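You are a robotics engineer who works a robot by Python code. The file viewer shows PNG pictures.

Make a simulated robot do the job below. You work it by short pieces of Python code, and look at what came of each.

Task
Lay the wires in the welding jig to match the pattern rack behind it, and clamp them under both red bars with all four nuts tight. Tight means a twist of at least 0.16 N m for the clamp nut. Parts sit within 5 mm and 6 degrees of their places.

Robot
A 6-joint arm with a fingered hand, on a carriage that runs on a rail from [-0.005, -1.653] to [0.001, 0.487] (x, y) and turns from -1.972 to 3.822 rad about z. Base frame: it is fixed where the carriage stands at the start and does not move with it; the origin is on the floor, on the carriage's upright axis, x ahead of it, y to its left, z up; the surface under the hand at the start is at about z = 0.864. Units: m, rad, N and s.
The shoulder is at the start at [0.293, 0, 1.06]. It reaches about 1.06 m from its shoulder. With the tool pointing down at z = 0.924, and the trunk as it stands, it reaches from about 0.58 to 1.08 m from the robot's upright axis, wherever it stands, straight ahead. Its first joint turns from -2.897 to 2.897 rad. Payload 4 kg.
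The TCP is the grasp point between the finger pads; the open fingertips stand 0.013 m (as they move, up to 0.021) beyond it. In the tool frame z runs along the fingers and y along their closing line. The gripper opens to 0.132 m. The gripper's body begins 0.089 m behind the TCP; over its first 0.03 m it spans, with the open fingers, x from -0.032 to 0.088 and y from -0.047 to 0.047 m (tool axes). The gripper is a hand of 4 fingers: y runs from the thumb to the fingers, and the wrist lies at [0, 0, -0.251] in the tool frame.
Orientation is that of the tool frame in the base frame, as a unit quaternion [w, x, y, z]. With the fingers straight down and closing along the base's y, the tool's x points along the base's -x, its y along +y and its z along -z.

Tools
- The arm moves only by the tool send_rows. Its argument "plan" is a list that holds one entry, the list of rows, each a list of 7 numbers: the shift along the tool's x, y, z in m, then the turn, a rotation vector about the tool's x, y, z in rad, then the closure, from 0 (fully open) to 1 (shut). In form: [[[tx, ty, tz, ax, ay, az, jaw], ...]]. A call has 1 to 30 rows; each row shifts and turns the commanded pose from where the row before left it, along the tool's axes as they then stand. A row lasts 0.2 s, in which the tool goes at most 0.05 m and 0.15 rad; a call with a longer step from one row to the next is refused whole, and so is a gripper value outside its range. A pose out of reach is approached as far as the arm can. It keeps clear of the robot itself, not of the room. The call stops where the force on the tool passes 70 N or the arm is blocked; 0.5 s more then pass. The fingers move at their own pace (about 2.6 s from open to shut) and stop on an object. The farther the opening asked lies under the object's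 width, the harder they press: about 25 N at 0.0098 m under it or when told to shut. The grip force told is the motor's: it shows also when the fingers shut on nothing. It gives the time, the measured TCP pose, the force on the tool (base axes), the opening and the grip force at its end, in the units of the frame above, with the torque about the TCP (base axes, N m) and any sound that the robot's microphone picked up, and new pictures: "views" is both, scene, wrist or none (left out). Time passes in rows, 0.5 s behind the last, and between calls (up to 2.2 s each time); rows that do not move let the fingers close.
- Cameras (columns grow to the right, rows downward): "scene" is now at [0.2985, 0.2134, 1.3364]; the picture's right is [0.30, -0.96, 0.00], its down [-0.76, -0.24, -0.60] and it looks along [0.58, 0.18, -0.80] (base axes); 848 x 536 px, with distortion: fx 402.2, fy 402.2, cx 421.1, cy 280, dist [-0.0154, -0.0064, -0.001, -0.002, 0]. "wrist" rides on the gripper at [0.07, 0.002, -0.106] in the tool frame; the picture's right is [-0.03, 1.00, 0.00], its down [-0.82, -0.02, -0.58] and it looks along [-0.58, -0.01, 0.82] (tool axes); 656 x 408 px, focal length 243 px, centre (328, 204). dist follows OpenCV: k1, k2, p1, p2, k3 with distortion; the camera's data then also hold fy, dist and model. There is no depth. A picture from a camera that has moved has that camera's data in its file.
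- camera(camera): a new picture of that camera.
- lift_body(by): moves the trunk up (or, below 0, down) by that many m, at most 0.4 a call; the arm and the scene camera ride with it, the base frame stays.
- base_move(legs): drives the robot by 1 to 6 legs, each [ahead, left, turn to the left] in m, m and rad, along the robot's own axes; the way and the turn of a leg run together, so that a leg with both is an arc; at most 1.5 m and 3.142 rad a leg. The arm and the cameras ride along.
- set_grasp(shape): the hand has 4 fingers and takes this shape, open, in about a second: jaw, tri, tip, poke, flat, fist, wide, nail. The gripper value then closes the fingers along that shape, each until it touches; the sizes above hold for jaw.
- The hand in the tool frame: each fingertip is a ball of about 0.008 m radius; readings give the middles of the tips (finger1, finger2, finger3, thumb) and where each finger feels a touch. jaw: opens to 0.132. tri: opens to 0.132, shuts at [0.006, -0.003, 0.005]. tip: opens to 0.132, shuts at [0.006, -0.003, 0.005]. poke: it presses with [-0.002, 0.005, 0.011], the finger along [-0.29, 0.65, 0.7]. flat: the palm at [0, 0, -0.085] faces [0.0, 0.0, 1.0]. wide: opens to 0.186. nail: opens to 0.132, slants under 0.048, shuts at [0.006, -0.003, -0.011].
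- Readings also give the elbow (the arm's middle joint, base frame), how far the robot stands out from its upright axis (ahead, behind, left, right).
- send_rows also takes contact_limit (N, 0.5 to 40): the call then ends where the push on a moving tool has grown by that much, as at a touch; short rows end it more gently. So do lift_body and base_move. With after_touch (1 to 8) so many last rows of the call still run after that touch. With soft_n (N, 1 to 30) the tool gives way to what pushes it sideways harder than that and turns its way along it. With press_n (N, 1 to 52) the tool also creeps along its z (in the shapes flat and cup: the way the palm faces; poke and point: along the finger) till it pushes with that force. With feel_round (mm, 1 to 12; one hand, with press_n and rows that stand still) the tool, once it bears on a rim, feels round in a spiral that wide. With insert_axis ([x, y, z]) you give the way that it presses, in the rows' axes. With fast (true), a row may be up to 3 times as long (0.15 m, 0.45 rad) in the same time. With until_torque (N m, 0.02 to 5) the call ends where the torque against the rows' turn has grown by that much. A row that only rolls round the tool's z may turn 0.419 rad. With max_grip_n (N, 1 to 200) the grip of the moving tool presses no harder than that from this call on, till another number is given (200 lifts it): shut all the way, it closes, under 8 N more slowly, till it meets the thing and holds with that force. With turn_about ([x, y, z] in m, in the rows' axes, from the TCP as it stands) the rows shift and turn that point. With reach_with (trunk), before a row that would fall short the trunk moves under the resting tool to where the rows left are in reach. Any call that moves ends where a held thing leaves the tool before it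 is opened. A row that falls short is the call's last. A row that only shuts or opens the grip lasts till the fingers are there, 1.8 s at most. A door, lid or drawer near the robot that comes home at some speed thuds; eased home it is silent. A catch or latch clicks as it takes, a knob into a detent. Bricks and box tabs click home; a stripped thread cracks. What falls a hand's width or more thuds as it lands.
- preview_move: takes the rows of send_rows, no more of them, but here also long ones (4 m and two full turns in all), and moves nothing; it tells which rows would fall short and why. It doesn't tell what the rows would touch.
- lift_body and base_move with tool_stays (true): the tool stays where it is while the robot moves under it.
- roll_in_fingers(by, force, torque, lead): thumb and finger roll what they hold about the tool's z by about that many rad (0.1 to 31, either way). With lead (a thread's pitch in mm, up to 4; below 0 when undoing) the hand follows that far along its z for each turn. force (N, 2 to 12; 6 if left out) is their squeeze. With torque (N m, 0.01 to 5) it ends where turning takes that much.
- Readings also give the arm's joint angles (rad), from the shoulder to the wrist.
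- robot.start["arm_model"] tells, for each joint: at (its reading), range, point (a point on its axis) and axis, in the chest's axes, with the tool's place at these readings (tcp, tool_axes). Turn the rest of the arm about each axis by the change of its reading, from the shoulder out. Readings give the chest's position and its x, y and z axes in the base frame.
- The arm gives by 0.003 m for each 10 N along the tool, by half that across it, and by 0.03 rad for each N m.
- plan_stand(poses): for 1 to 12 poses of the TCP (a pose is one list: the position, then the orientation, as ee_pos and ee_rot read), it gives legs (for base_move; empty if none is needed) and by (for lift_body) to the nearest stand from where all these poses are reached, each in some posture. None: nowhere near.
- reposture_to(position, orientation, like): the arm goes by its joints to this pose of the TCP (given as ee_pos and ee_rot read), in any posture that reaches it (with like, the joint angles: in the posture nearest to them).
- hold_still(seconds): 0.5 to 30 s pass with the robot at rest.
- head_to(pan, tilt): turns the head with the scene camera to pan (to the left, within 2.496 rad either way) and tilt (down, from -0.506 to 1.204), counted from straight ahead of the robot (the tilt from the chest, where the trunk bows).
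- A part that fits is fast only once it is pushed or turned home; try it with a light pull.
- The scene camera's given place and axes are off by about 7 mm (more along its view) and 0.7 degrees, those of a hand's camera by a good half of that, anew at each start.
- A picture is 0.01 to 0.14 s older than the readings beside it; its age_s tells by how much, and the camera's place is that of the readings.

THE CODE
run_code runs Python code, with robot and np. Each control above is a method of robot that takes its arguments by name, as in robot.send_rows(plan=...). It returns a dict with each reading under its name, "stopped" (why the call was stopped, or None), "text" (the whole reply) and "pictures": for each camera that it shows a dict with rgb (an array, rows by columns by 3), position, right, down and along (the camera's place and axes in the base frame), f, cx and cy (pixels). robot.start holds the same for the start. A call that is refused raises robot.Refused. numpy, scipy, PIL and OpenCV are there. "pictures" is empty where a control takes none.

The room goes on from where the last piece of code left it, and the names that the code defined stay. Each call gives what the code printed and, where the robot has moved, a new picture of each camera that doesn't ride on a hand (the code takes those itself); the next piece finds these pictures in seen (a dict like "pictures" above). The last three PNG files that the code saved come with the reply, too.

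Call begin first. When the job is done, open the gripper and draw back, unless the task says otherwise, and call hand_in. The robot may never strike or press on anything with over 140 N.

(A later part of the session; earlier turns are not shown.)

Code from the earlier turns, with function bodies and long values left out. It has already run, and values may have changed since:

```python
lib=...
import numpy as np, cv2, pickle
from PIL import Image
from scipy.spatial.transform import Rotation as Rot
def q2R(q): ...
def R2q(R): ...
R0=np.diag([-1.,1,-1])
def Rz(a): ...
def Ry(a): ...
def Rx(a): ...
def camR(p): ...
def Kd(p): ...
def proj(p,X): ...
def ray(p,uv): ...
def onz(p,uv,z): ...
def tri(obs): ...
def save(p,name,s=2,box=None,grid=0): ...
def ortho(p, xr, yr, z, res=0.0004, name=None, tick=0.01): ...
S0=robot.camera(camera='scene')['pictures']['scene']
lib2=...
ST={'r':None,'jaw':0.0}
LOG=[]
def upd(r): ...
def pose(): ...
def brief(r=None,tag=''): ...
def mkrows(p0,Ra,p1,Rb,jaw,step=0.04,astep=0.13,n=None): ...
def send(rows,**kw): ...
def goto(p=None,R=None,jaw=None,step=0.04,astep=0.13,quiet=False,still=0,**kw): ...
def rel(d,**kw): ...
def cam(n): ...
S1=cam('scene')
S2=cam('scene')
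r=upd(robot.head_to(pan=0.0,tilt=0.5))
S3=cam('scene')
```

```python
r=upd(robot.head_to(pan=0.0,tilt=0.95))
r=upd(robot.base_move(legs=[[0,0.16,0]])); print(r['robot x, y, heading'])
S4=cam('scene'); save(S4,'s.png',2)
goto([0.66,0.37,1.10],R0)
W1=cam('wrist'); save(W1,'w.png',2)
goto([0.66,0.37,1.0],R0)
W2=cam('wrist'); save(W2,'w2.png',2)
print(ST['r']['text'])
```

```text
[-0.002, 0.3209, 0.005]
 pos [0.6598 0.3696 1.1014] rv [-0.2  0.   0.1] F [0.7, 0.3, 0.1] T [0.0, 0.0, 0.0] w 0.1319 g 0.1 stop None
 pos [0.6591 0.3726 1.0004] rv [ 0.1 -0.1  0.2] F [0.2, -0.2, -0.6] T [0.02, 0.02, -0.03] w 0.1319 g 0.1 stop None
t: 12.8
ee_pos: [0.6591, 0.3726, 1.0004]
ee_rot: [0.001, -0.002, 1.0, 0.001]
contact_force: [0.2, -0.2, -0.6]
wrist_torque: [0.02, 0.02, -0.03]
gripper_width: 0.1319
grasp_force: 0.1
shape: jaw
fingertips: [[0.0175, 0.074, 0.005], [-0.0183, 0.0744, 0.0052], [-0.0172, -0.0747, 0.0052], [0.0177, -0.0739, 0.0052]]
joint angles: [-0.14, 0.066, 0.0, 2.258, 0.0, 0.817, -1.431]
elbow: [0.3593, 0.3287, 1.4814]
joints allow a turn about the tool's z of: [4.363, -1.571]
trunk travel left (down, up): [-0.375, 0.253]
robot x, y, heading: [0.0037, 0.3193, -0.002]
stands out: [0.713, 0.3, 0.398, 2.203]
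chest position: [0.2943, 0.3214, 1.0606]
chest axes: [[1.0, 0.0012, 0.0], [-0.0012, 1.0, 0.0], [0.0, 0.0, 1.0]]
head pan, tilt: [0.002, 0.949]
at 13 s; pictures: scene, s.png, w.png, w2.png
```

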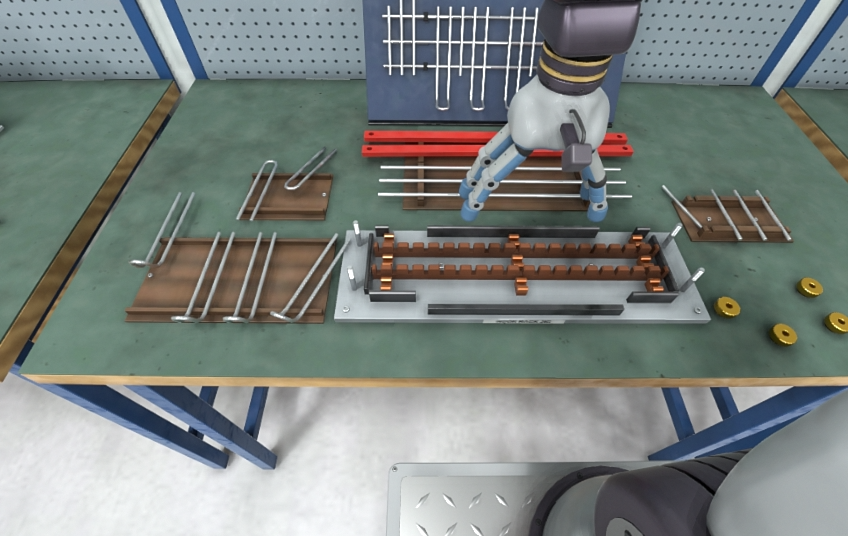

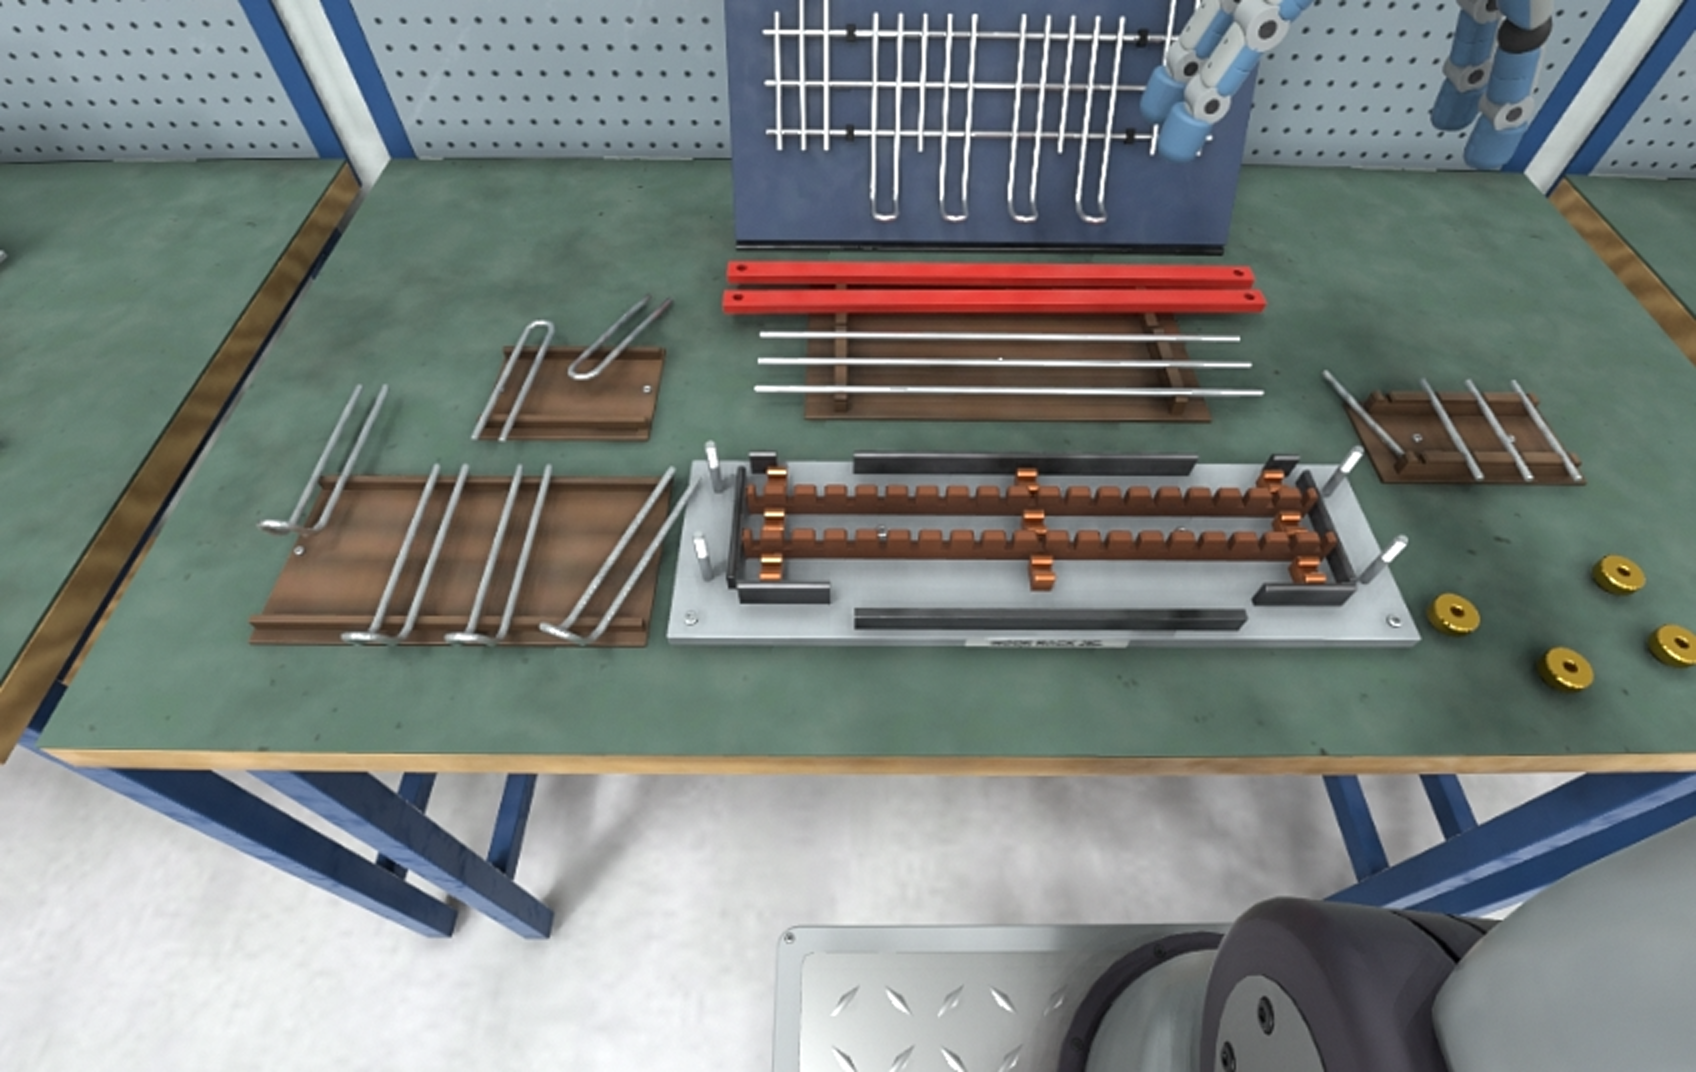

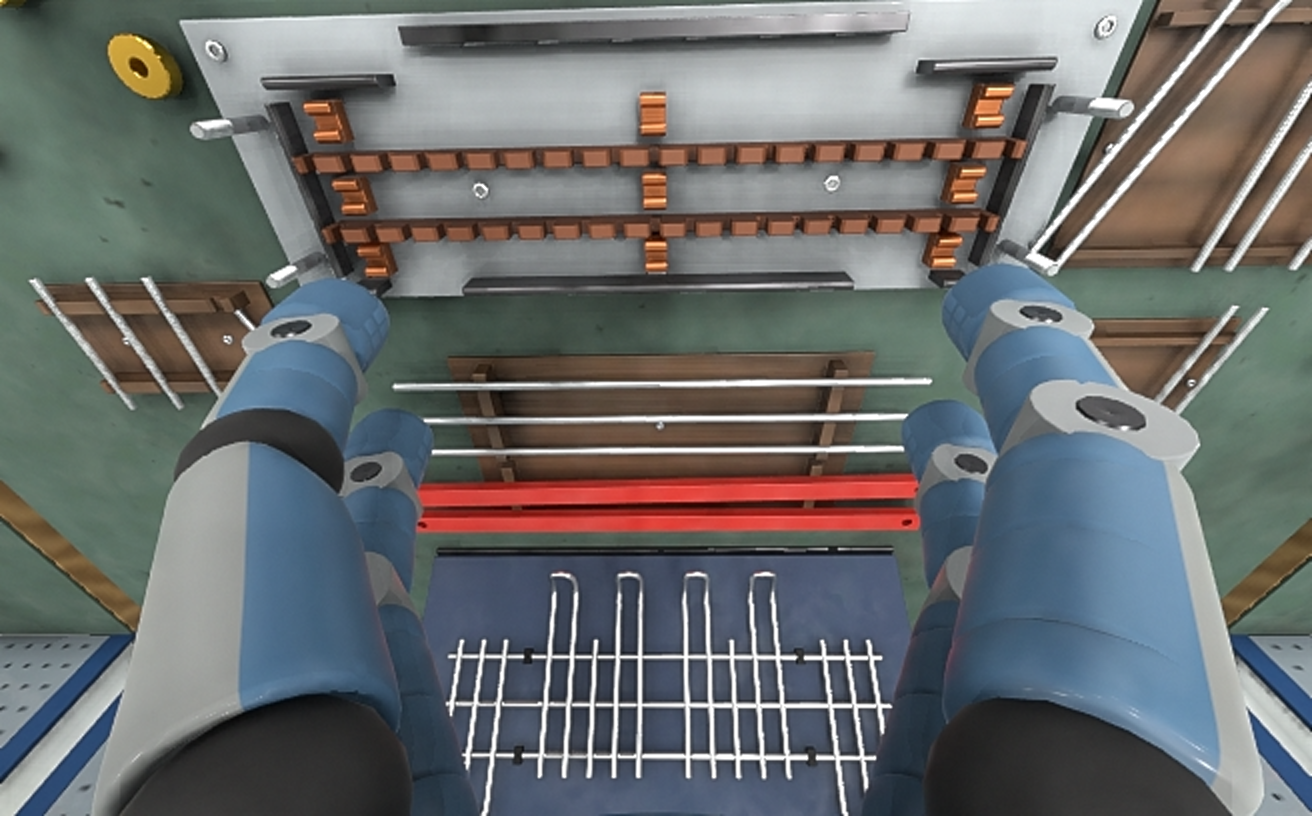

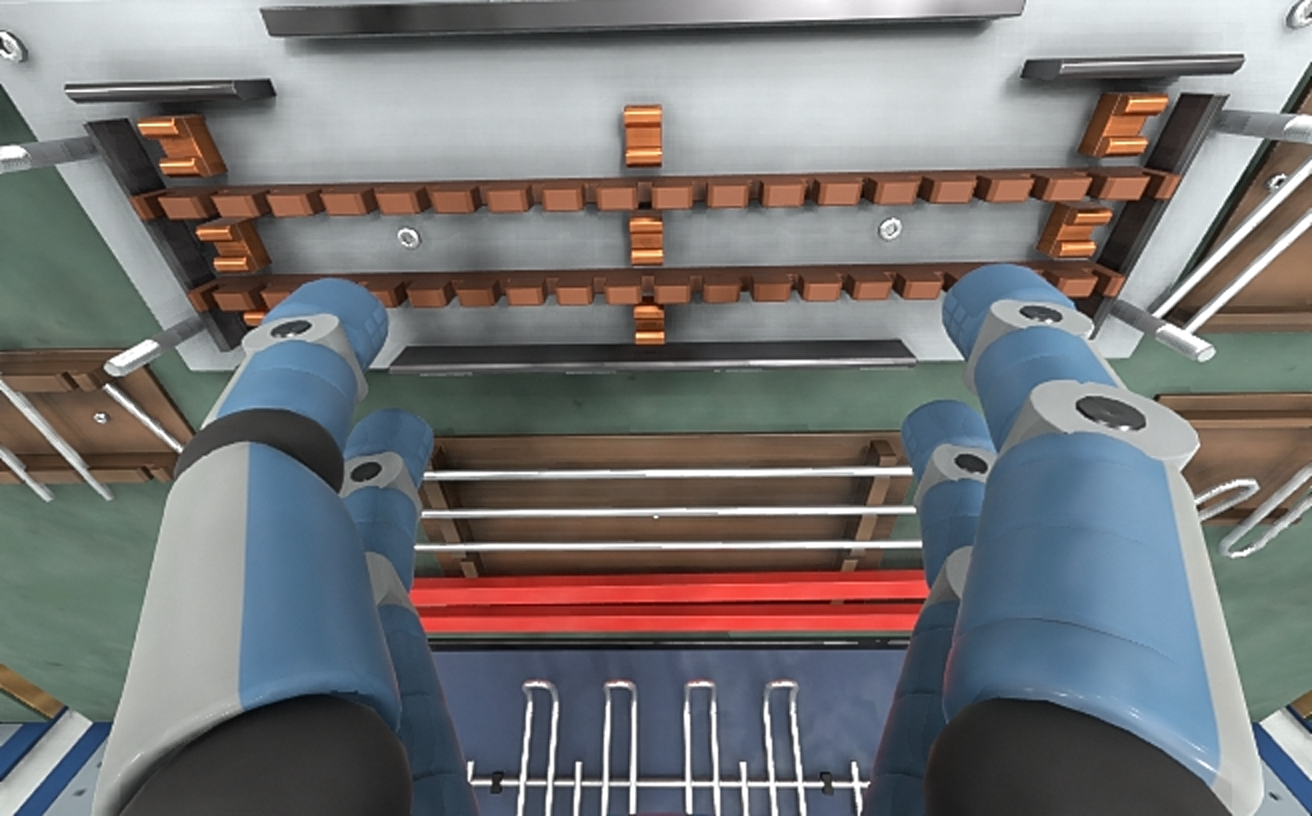

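```python
ref=cam('wrist')
def shift(a,b,box=(150,40,500,140)):
    x0,y0,x1,y1=box
    A=cv2.cvtColor(a['rgb'],cv2.COLOR_RGB2GRAY)[y0:y1,x0:x1].astype(np.float32);B=cv2.cvtColor(b['rgb'],cv2.COLOR_RGB2GRAY)[y0:y1,x0:x1].astype(np.float32)
    M=np.eye(2,3,dtype=np.float32); _,M=cv2.findTransformECC(A,B,M,cv2.MOTION_EUCLIDEAN)
    return np.round([M[0,2],M[1,2],np.degrees(M[1,0])],2)
for i in range(8):
    d=[[0.01,0,0],[0,0.01,0],[0,0,-0.01],[0.0,0,0]][i%4]
    r=send([d+[0,0,0,0]]); r=send([[-x for x in d]+[0,0,0,0]])
    w=cam('wrist')
    print(r['ee_pos'],r['ee_rot'],r['joint angles'],w['position'],w['along'],shift(ref,w))
```

```text
[0.6598, 0.3721, 0.9992] [0.001, -0.002, 1.0, 0.001] [-0.14, 0.072, 0.0, 2.257, 0.0, 0.813, -1.431] [0.5911 0.3735 1.1059] [ 0.5778 -0.0131 -0.8161] [ 0.15 -1.17 -0.02]
[0.66, 0.3701, 0.9976] [0.001, -0.002, 1.0, 0.002] [-0.134, 0.07, 0.0, 2.262, 0.002, 0.81, -1.436] [0.5898 0.3711 1.1041] [ 0.5769 -0.0134 -0.8168] [ 1.85 -0.04 -0.03]
[0.6603, 0.3705, 0.9982] [0.001, -0.002, 1.0, 0.001] [-0.136, 0.07, 0.0, 2.26, 0.0, 0.812, -1.435] [0.59   0.3725 1.1051] [ 0.5779 -0.0134 -0.816 ] [ 1.94 -0.33 -0.01]
[0.6603, 0.3705, 0.998] [0.001, -0.002, 1.0, 0.001] [-0.136, 0.07, 0.0, 2.26, 0.0, 0.812, -1.435] [0.59   0.3725 1.1049] [ 0.5777 -0.0134 -0.8162] [ 1.96 -0.29 -0.01]
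[0.6597, 0.3702, 0.9972] [0.001, -0.002, 1.0, 0.001] [-0.133, 0.072, 0.0, 2.262, 0.0, 0.808, -1.438] [0.5902 0.3706 1.1028] [ 0.5765 -0.0145 -0.817 ] [ 3.28  0.3  -0.01]
[0.6589, 0.3694, 0.9982] [0.001, -0.002, 1.0, 0.001] [-0.134, 0.07, 0.0, 2.264, 0.0, 0.808, -1.436] [0.5903 0.3712 1.1045] [ 0.5766 -0.0132 -0.8169] [2.08 0.72 0.  ]
[0.6597, 0.3709, 0.9976] [0.001, -0.002, 1.0, 0.001] [-0.136, 0.07, 0.0, 2.262, 0.0, 0.81, -1.435] [0.5889 0.3713 1.1038] [ 0.5773 -0.0136 -0.8164] [ 1.54 -0.18  0.01]
[0.6596, 0.3708, 0.9976] [0.001, -0.002, 1.0, 0.001] [-0.136, 0.07, 0.0, 2.262, 0.0, 0.81, -1.435] [0.5888 0.3712 1.1038] [ 0.5773 -0.0136 -0.8164] [1.64 0.17 0.  ]
at 22 s; pictures: scene
```

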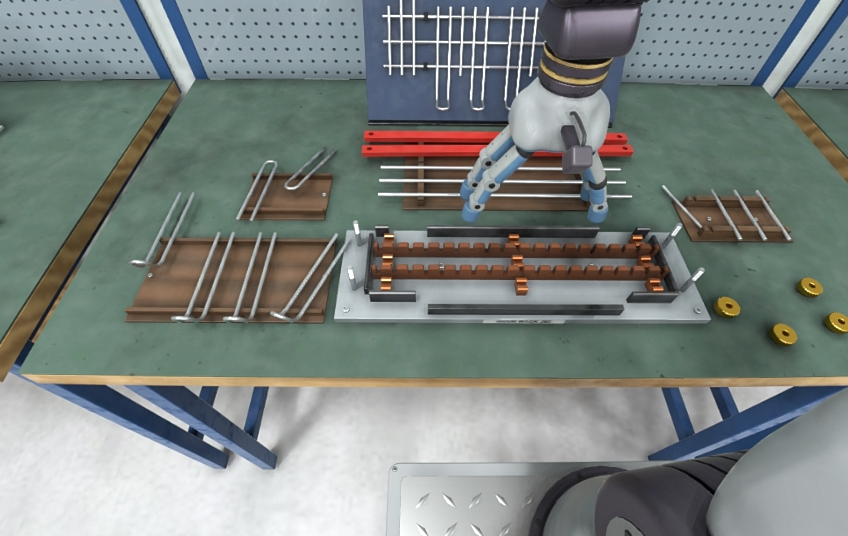

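```python
def Rt(yaw=0,pitch=0,roll=0):
    # yaw about base z; pitch about tool y; roll about tool x (degrees)
    return Rz(np.radians(yaw))@R0@Ry(np.radians(pitch))@Rx(np.radians(roll))
CAL=[]
def shot(p,R,name=None):
    goto(p,R,quiet=True,still=1); w=cam('wrist'); CAL.append(w); print(len(CAL)-1,end=' '); brief(); return w
CAL+= [W1,W2]
shot([0.66,0.55,1.0],Rt(0))
shot([0.68,0.74,1.03],Rt(0))
shot([0.82,0.72,1.02],Rt(0))
shot([0.82,0.50,1.03],Rt(0))
shot([0.82,0.24,1.03],Rt(0))
shot([0.76,0.02,1.0],Rt(0))
shot([0.62,0.05,1.02],Rt(0))
shot([0.66,0.19,1.0],Rt(0))
def sheet(ps,name,cols=2,s=1.25):
    ims=[save(p,None,s) for p in ps]
    while len(ims)%cols: ims.append(np.zeros_like(ims[0]))
    Image.fromarray(np.vstack([np.hstack(ims[i:i+cols]) for i in range(0,len(ims),cols)])).save(name)
sheet(CAL[2:6],'a.png'); sheet(CAL[6:10],'b.png')
```

```text
2  pos [0.6621 0.5491 1.0004] rv [ 0.1  0.  -0.5] F [-0.4, -0.1, 0.4] T [0.01, -0.03, -0.02] w 0.1319 g 0.1 stop None
3  pos [0.6778 0.7405 1.0298] rv [-0.1  0.   0. ] F [1.0, -0.4, -0.5] T [-0.02, -0.02, 0.0] w 0.1319 g 0.0 stop None
4  pos [0.8221 0.72   1.0198] rv [0.  0.1 0. ] F [-0.5, 0.7, 0.6] T [0.03, 0.03, -0.03] w 0.1319 g 0.0 stop None
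5  pos [0.8183 0.4983 1.0299] rv [ 0.1 -0.1  0. ] F [0.5, 0.3, 0.2] T [-0.01, 0.01, -0.03] w 0.1319 g 0.1 stop None
6  pos [0.8198 0.2426 1.0293] rv [0. 0. 0.] F [0.4, -0.5, -0.8] T [0.03, 0.01, 0.01] w 0.1319 g 0.1 stop None
7  pos [0.7597 0.0194 1.0002] rv [0.1 0.  0. ] F [0.4, -0.3, -0.3] T [-0.02, 0.0, -0.01] w 0.1319 g 0.1 stop None
8  pos [0.6203 0.05   1.0199] rv [-0.1 -0.2  0. ] F [0.4, 0.5, -0.8] T [-0.02, -0.02, -0.03] w 0.1319 g 0.1 stop None
9  pos [0.661  0.1892 0.9999] rv [0.1 0.6 0. ] F [-0.2, 0.5, 0.0] T [0.02, -0.02, -0.01] w 0.1319 g 0.1 stop None
at 34 s; pictures: scene, a.png, b.png
```

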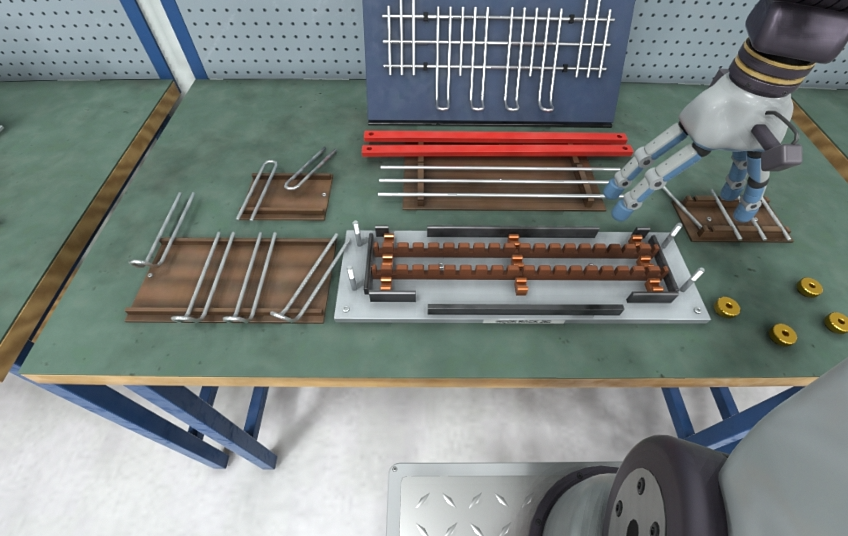

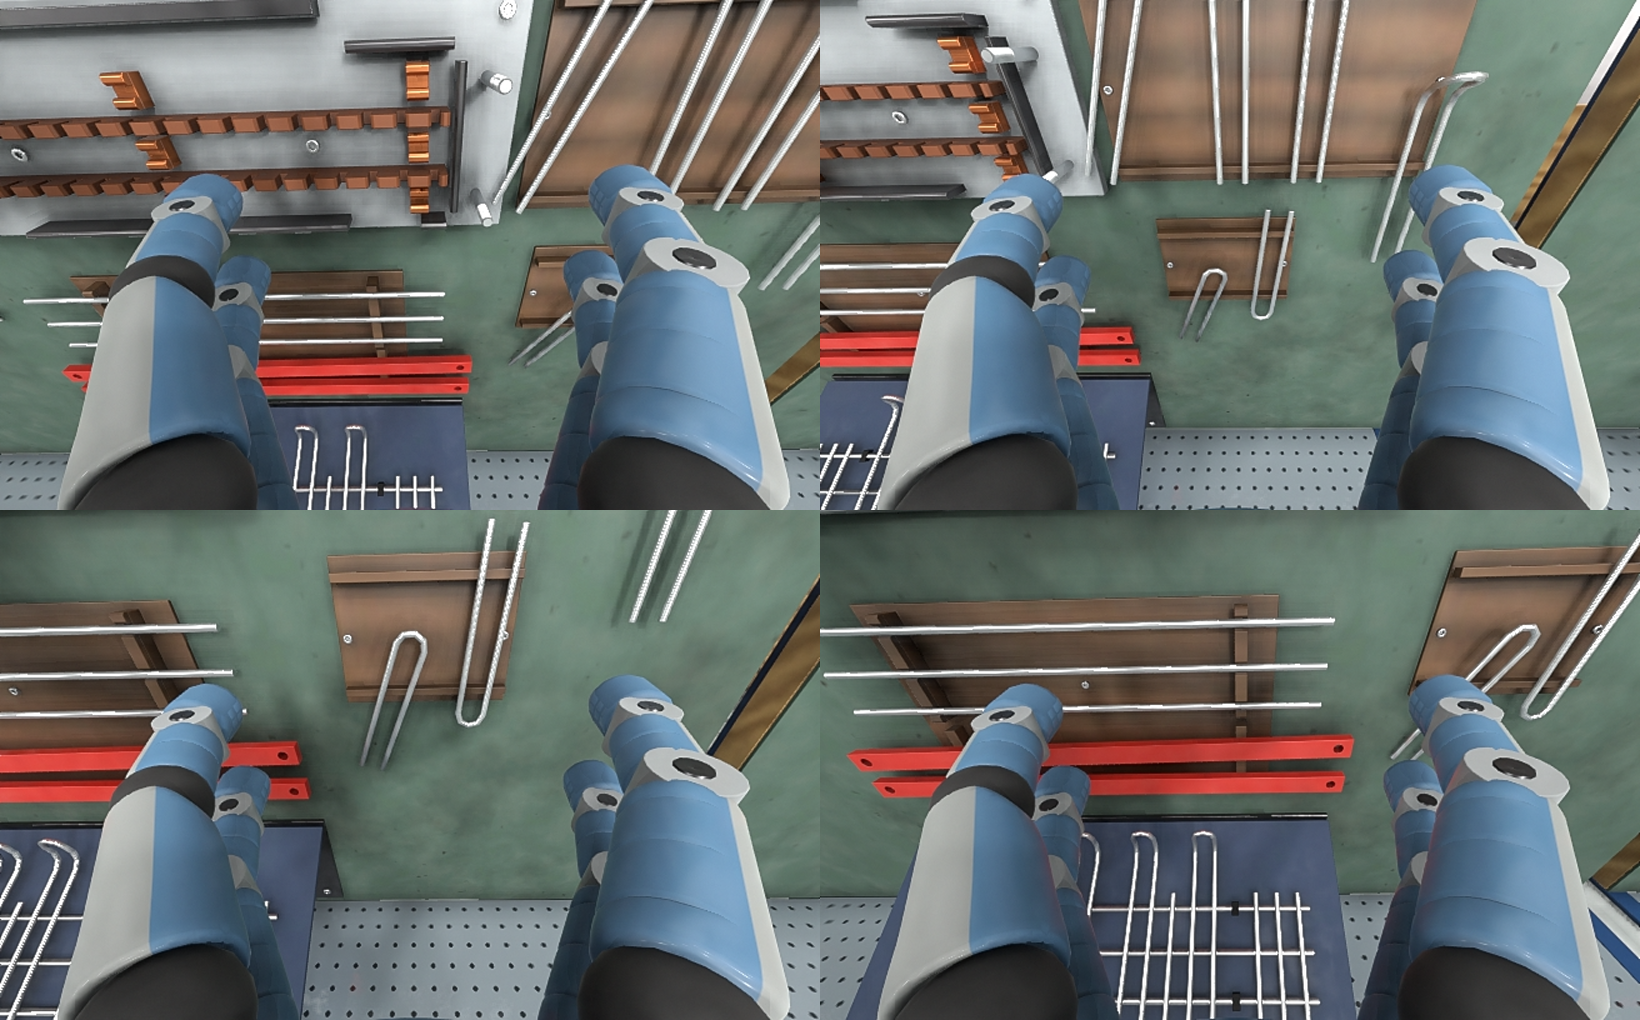

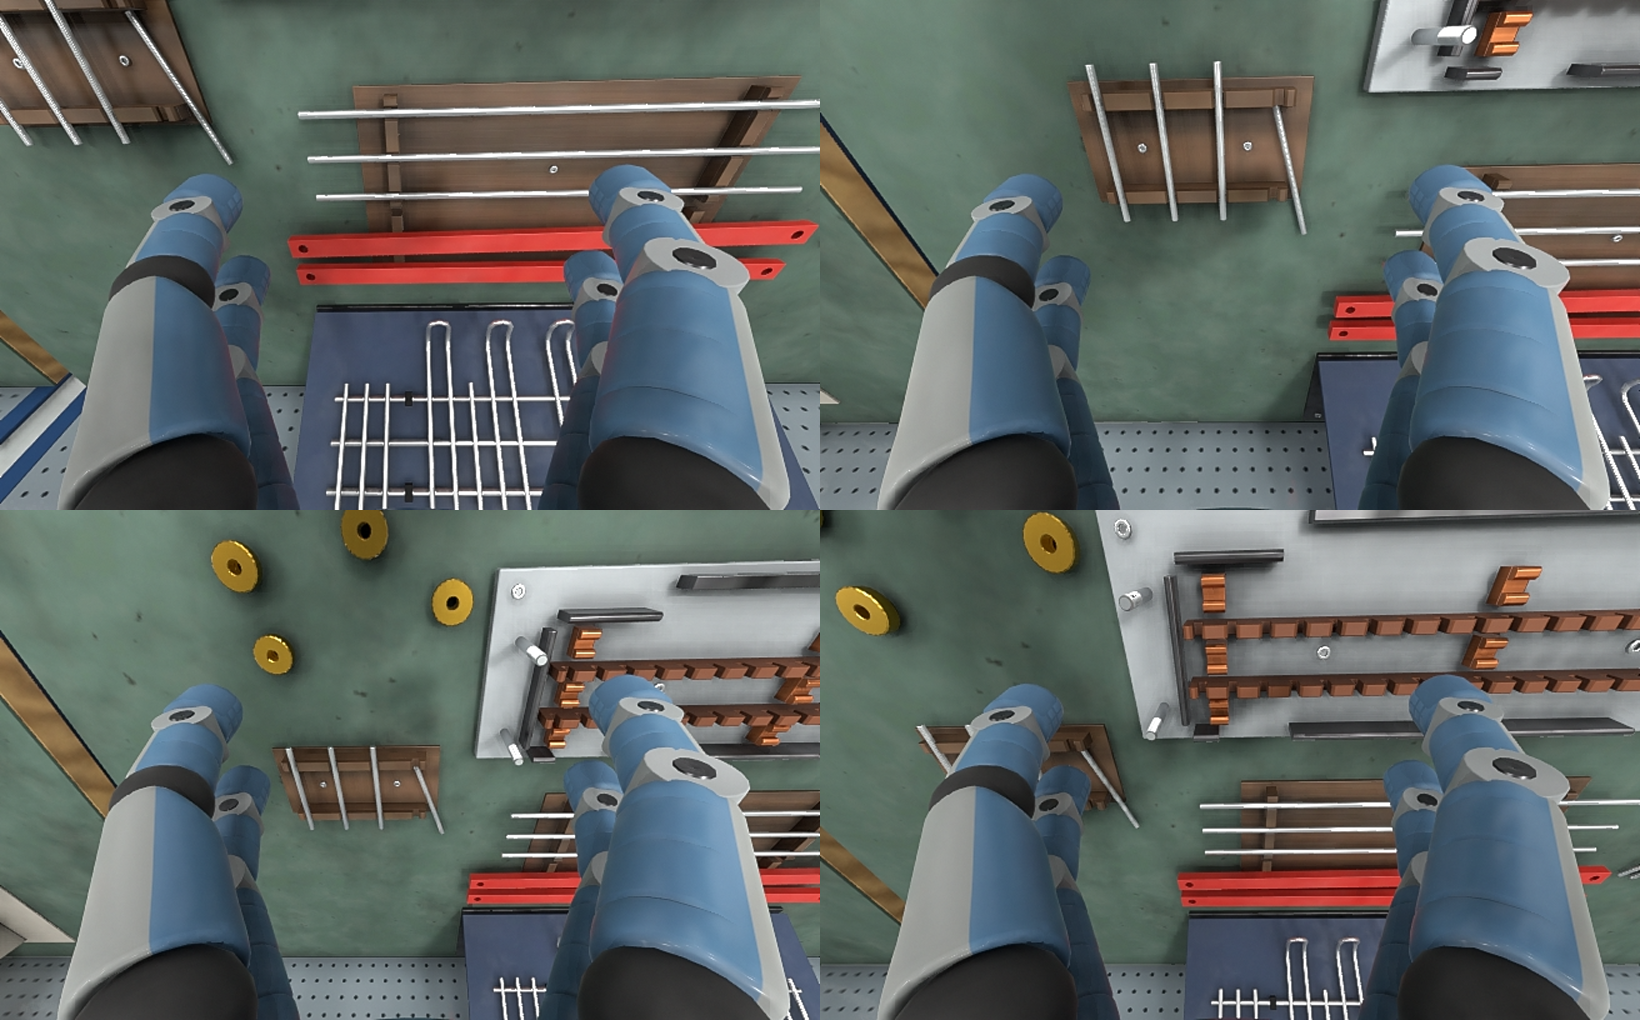

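```python
n0=len(CAL)
shot([0.64,0.20,1.02],Rt(45))
shot([0.64,0.25,1.02],Rt(-45))
shot([0.64,0.18,1.02],Rt(-90))
shot([0.66,0.42,1.02],Rt(-90))
shot([0.66,0.33,1.02],Rt(-135))
shot([0.62,0.37,1.04],Rt(-180))
shot([0.64,0.60,1.04],Rt(-180))
shot([0.66,0.66,1.02],Rt(-90))
sheet(CAL[n0:n0+4],'a.png'); sheet(CAL[n0+4:n0+8],'b.png')
print(ST['r']['text'])
```

```text
10  pos [0.6394 0.2004 1.0206] rv [-0.2  0.  45.2] F [0.8, -0.3, 0.3] T [0.0, -0.03, -0.03] w 0.1319 g 0.0 stop None
11  pos [0.6394 0.2501 1.0201] rv [  0.    0.1 -45.3] F [0.1, 0.4, -0.5] T [0.02, 0.0, -0.01] w 0.1319 g 0.0 stop None
12  pos [0.6417 0.179  1.02  ] rv [  0.3   0.3 -90.1] F [0.1, 0.6, -0.1] T [-0.01, 0.0, -0.01] w 0.1319 g 0.1 stop None
13  pos [0.6582 0.4211 1.021 ] rv [ -0.5  -0.5 -90.2] F [-0.5, -0.1, -0.9] T [-0.03, 0.01, -0.02] w 0.1319 g 0.0 stop None
14  pos [0.6607 0.3301 1.0158] rv [   0.3    0.9 -135.1] F [0.6, 0.1, 0.6] T [0.0, -0.02, 0.02] w 0.1319 g 0.1 stop None
15  pos [0.6203 0.3694 1.0407] rv [   0.7   -0.5 -179.9] F [-0.7, 0.8, 0.9] T [0.01, -0.02, -0.01] w 0.1319 g 0.1 stop None
16  pos [0.6385 0.6002 1.042 ] rv [  -0.    -0.2 -179.7] F [0.3, 0.2, 0.4] T [0.02, -0.02, 0.02] w 0.1319 g 0.0 stop None
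17  pos [0.6604 0.6604 1.0188] rv [ -0.3   0.1 -90. ] F [-0.3, 0.3, 0.3] T [-0.04, -0.01, 0.0] w 0.1319 g 0.1 stop None
t: 51.3
ee_pos: [0.6604, 0.6604, 1.0188]
ee_rot: [-0.001, 0.707, 0.707, -0.002]
contact_force: [-0.3, 0.3, 0.3]
wrist_torque: [-0.04, -0.01, 0.0]
gripper_width: 0.1319
grasp_force: 0.1
shape: jaw
fingertips: [[0.0175, 0.074, 0.005], [-0.0183, 0.0744, 0.0052], [-0.0172, -0.0747, 0.0052], [0.0177, -0.0739, 0.0052]]
joint angles: [-0.745, 0.314, 0.0, 1.861, 0.003, 0.972, 0.744]
elbow: [0.4177, 0.4346, 1.4477]
joints allow a turn about the tool's z of: [2.269, -3.665]
trunk travel left (down, up): [-0.375, 0.253]
robot x, y, heading: [0.0037, 0.3194, -0.002]
stands out: [0.743, 0.3, 0.435, 2.203]
chest position: [0.2942, 0.3214, 1.0606]
chest axes: [[1.0, 0.0012, 0.0], [-0.0012, 1.0, 0.0], [0.0, 0.0, 1.0]]
head pan, tilt: [0.002, 0.949]
at 51 s; pictures: scene, a.png, b.png
```

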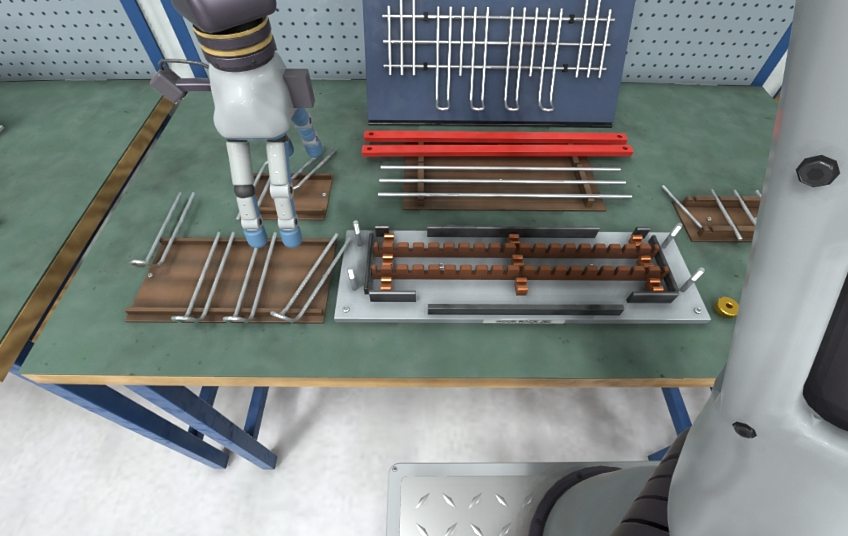

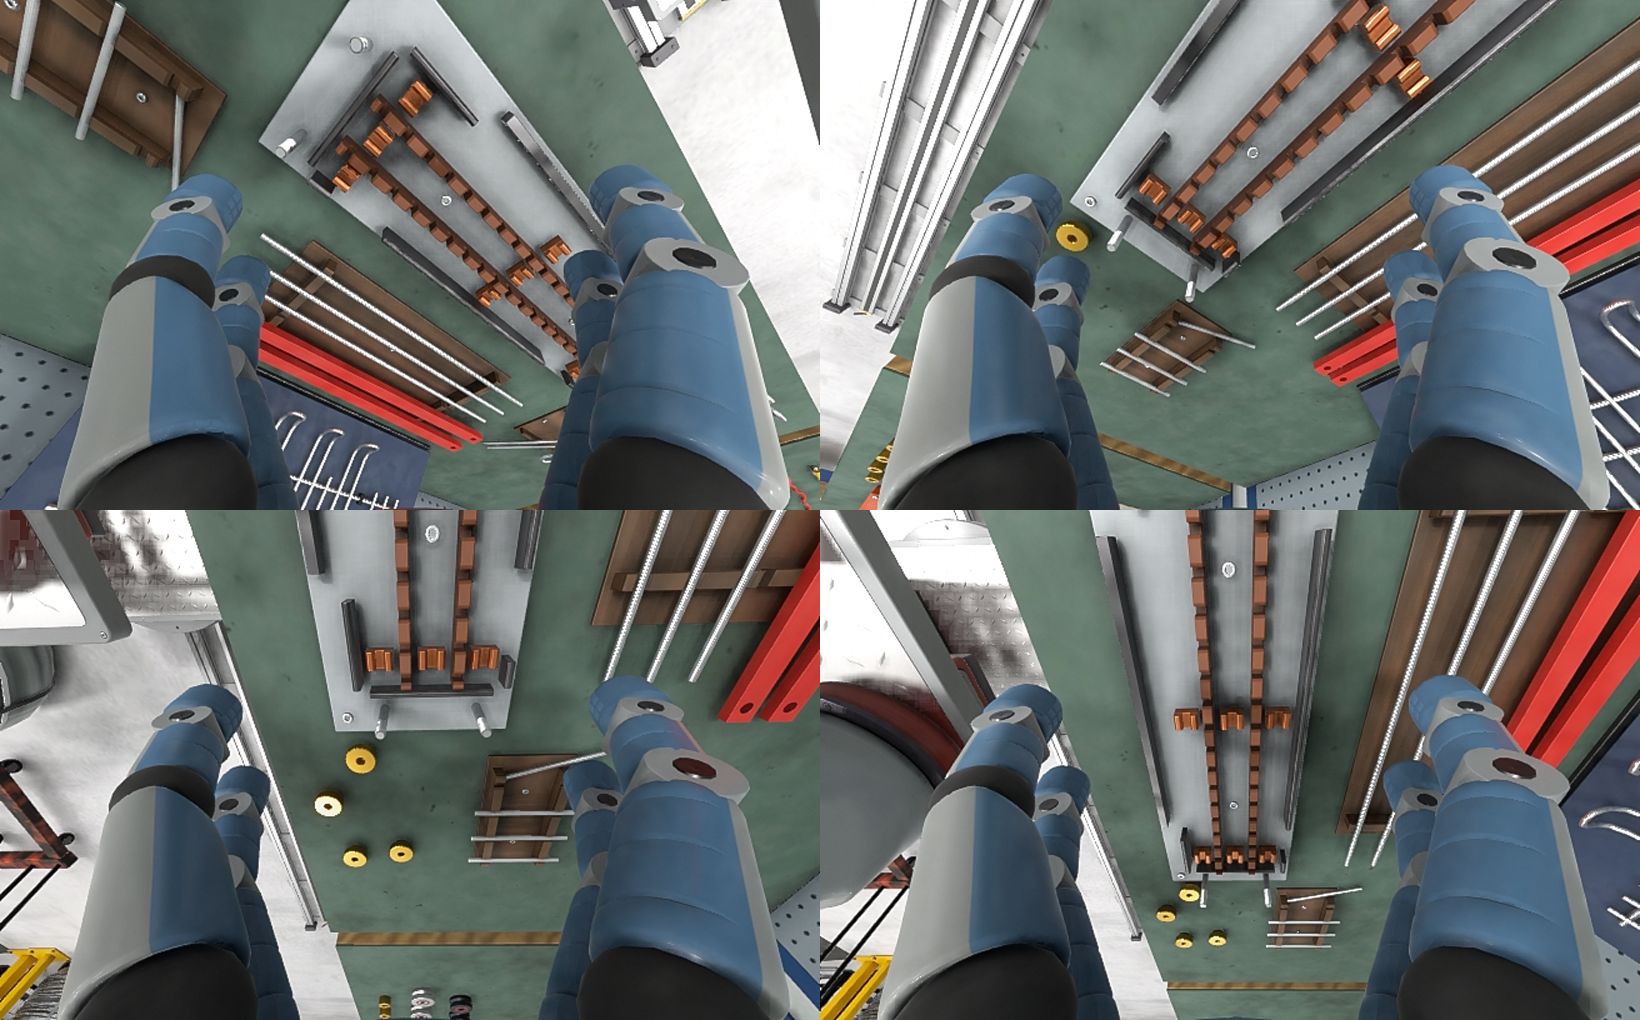

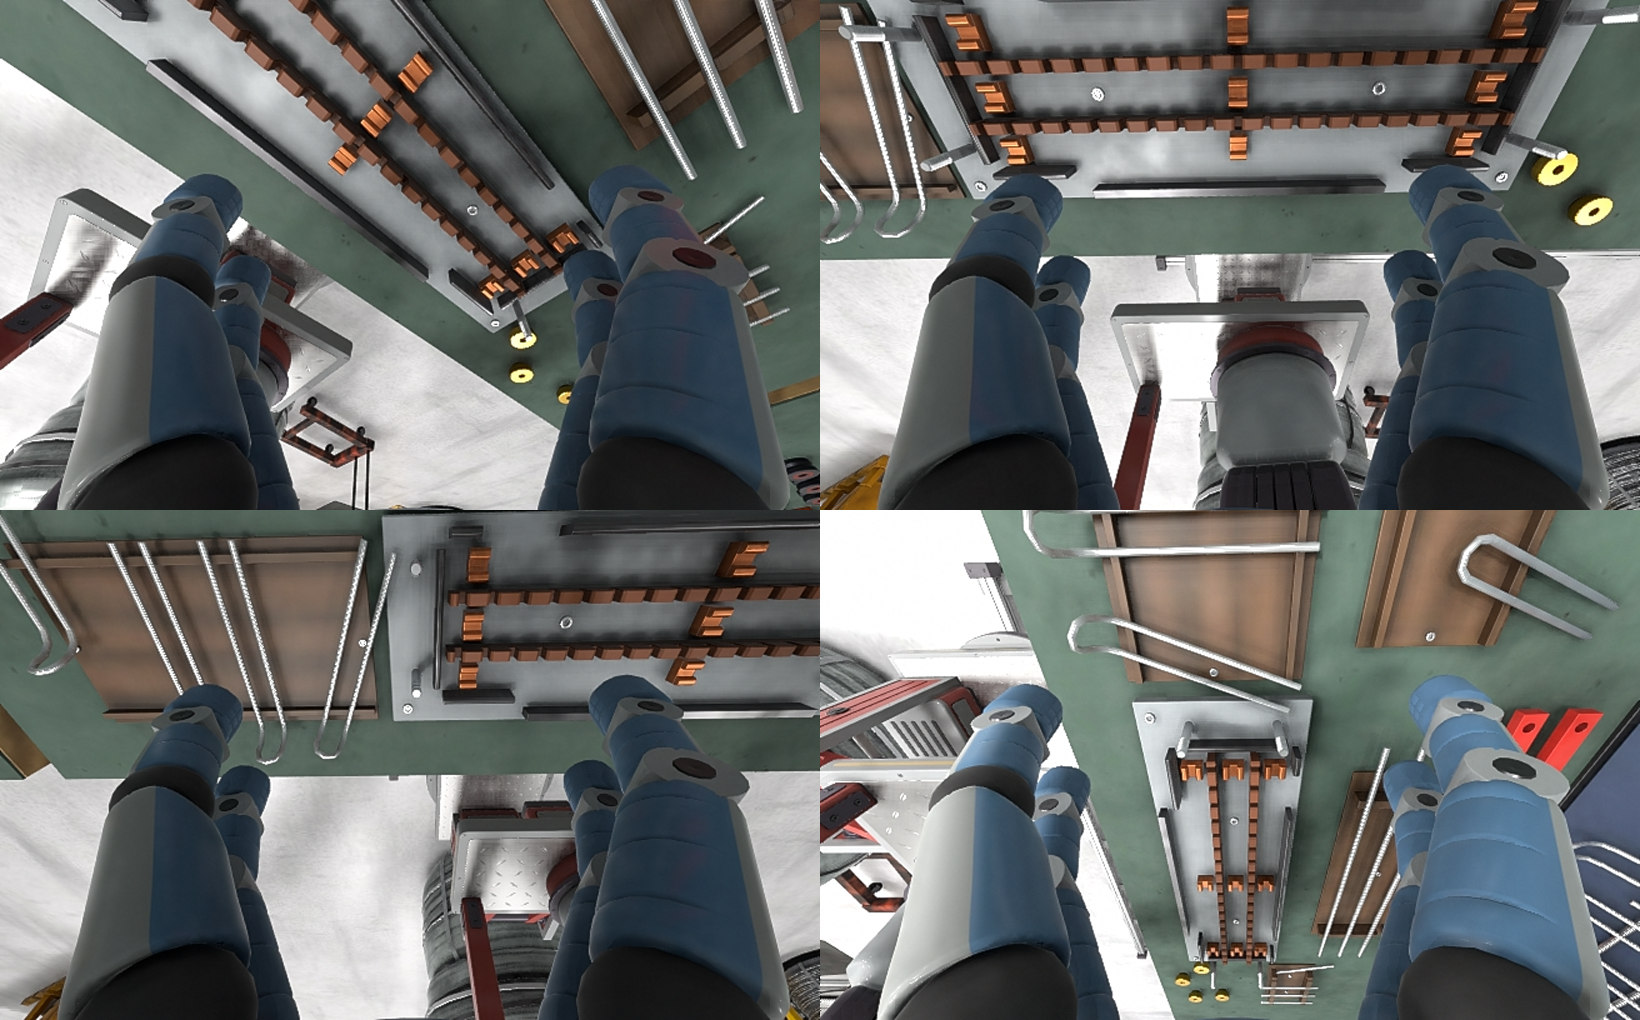

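```python
n0=len(CAL)
shot([0.72,0.84,1.02],Rt(-90))
shot([0.82,0.76,1.00],Rt(-90))
shot([0.68,0.84,1.02],Rt(0))
shot([0.60,0.72,1.02],Rt(0))
shot([0.62,0.45,1.02],Rt(0,25))
shot([0.66,0.40,1.02],Rt(0,-15))
shot([0.68,0.36,1.04],Rt(0,0,22))
shot([0.68,0.36,1.04],Rt(0,0,-22))
sheet(CAL[n0:n0+4],'a.png'); sheet(CAL[n0+4:n0+8],'b.png')
goto([0.68,0.36,1.04],Rt(0))
```

```text
18  pos [0.7197 0.8388 1.0204] rv [  0.3   0.1 -90.2] F [0.8, 0.1, -0.5] T [0.04, 0.03, 0.03] w 0.1319 g 0.0 stop None
19  pos [0.8223 0.7615 1.0005] rv [  0.1   0.3 -90. ] F [-0.2, -0.3, 0.4] T [-0.02, -0.02, -0.02] w 0.1319 g 0.0 stop None
20  pos [0.6798 0.8398 1.0192] rv [-0.1 -0.2  0. ] F [-0.2, -0.3, -0.1] T [-0.01, -0.05, 0.0] w 0.1319 g 0.1 stop None
21  pos [0.5974 0.7185 1.0202] rv [ 0.1  0.1 -0.1] F [-0.2, 0.4, 0.2] T [0.0, 0.0, 0.04] w 0.1319 g 0.1 stop None
22  pos [0.6243 0.4503 1.0207] rv [-0.2 25.   0.1] F [-0.6, -0.6, -0.5] T [-0.02, -0.02, 0.02] w 0.1319 g 0.1 stop None
23  pos [0.6594 0.4007 1.0176] rv [  0.2 -14.9   0.1] F [0.4, 0.5, 0.4] T [0.0, -0.01, -0.01] w 0.1319 g 0.0 stop None
24  pos [0.6784 0.3593 1.0421] rv [-22.4   0.1   0. ] F [-0.6, -0.6, -0.5] T [0.0, 0.03, 0.0] w 0.1319 g 0.0 stop None
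25  pos [0.6812 0.3597 1.0403] rv [21.9 -0.3  0. ] F [0.5, 0.3, -0.4] T [-0.02, 0.03, 0.01] w 0.1319 g 0.1 stop None
 pos [0.6788 0.3604 1.0395] rv [ 0.1  0.2 -0.1] F [-0.2, 0.0, 0.3] T [0.05, 0.0, -0.02] w 0.1319 g 0.1 stop None
at 67 s; pictures: scene, a.png, b.png
```

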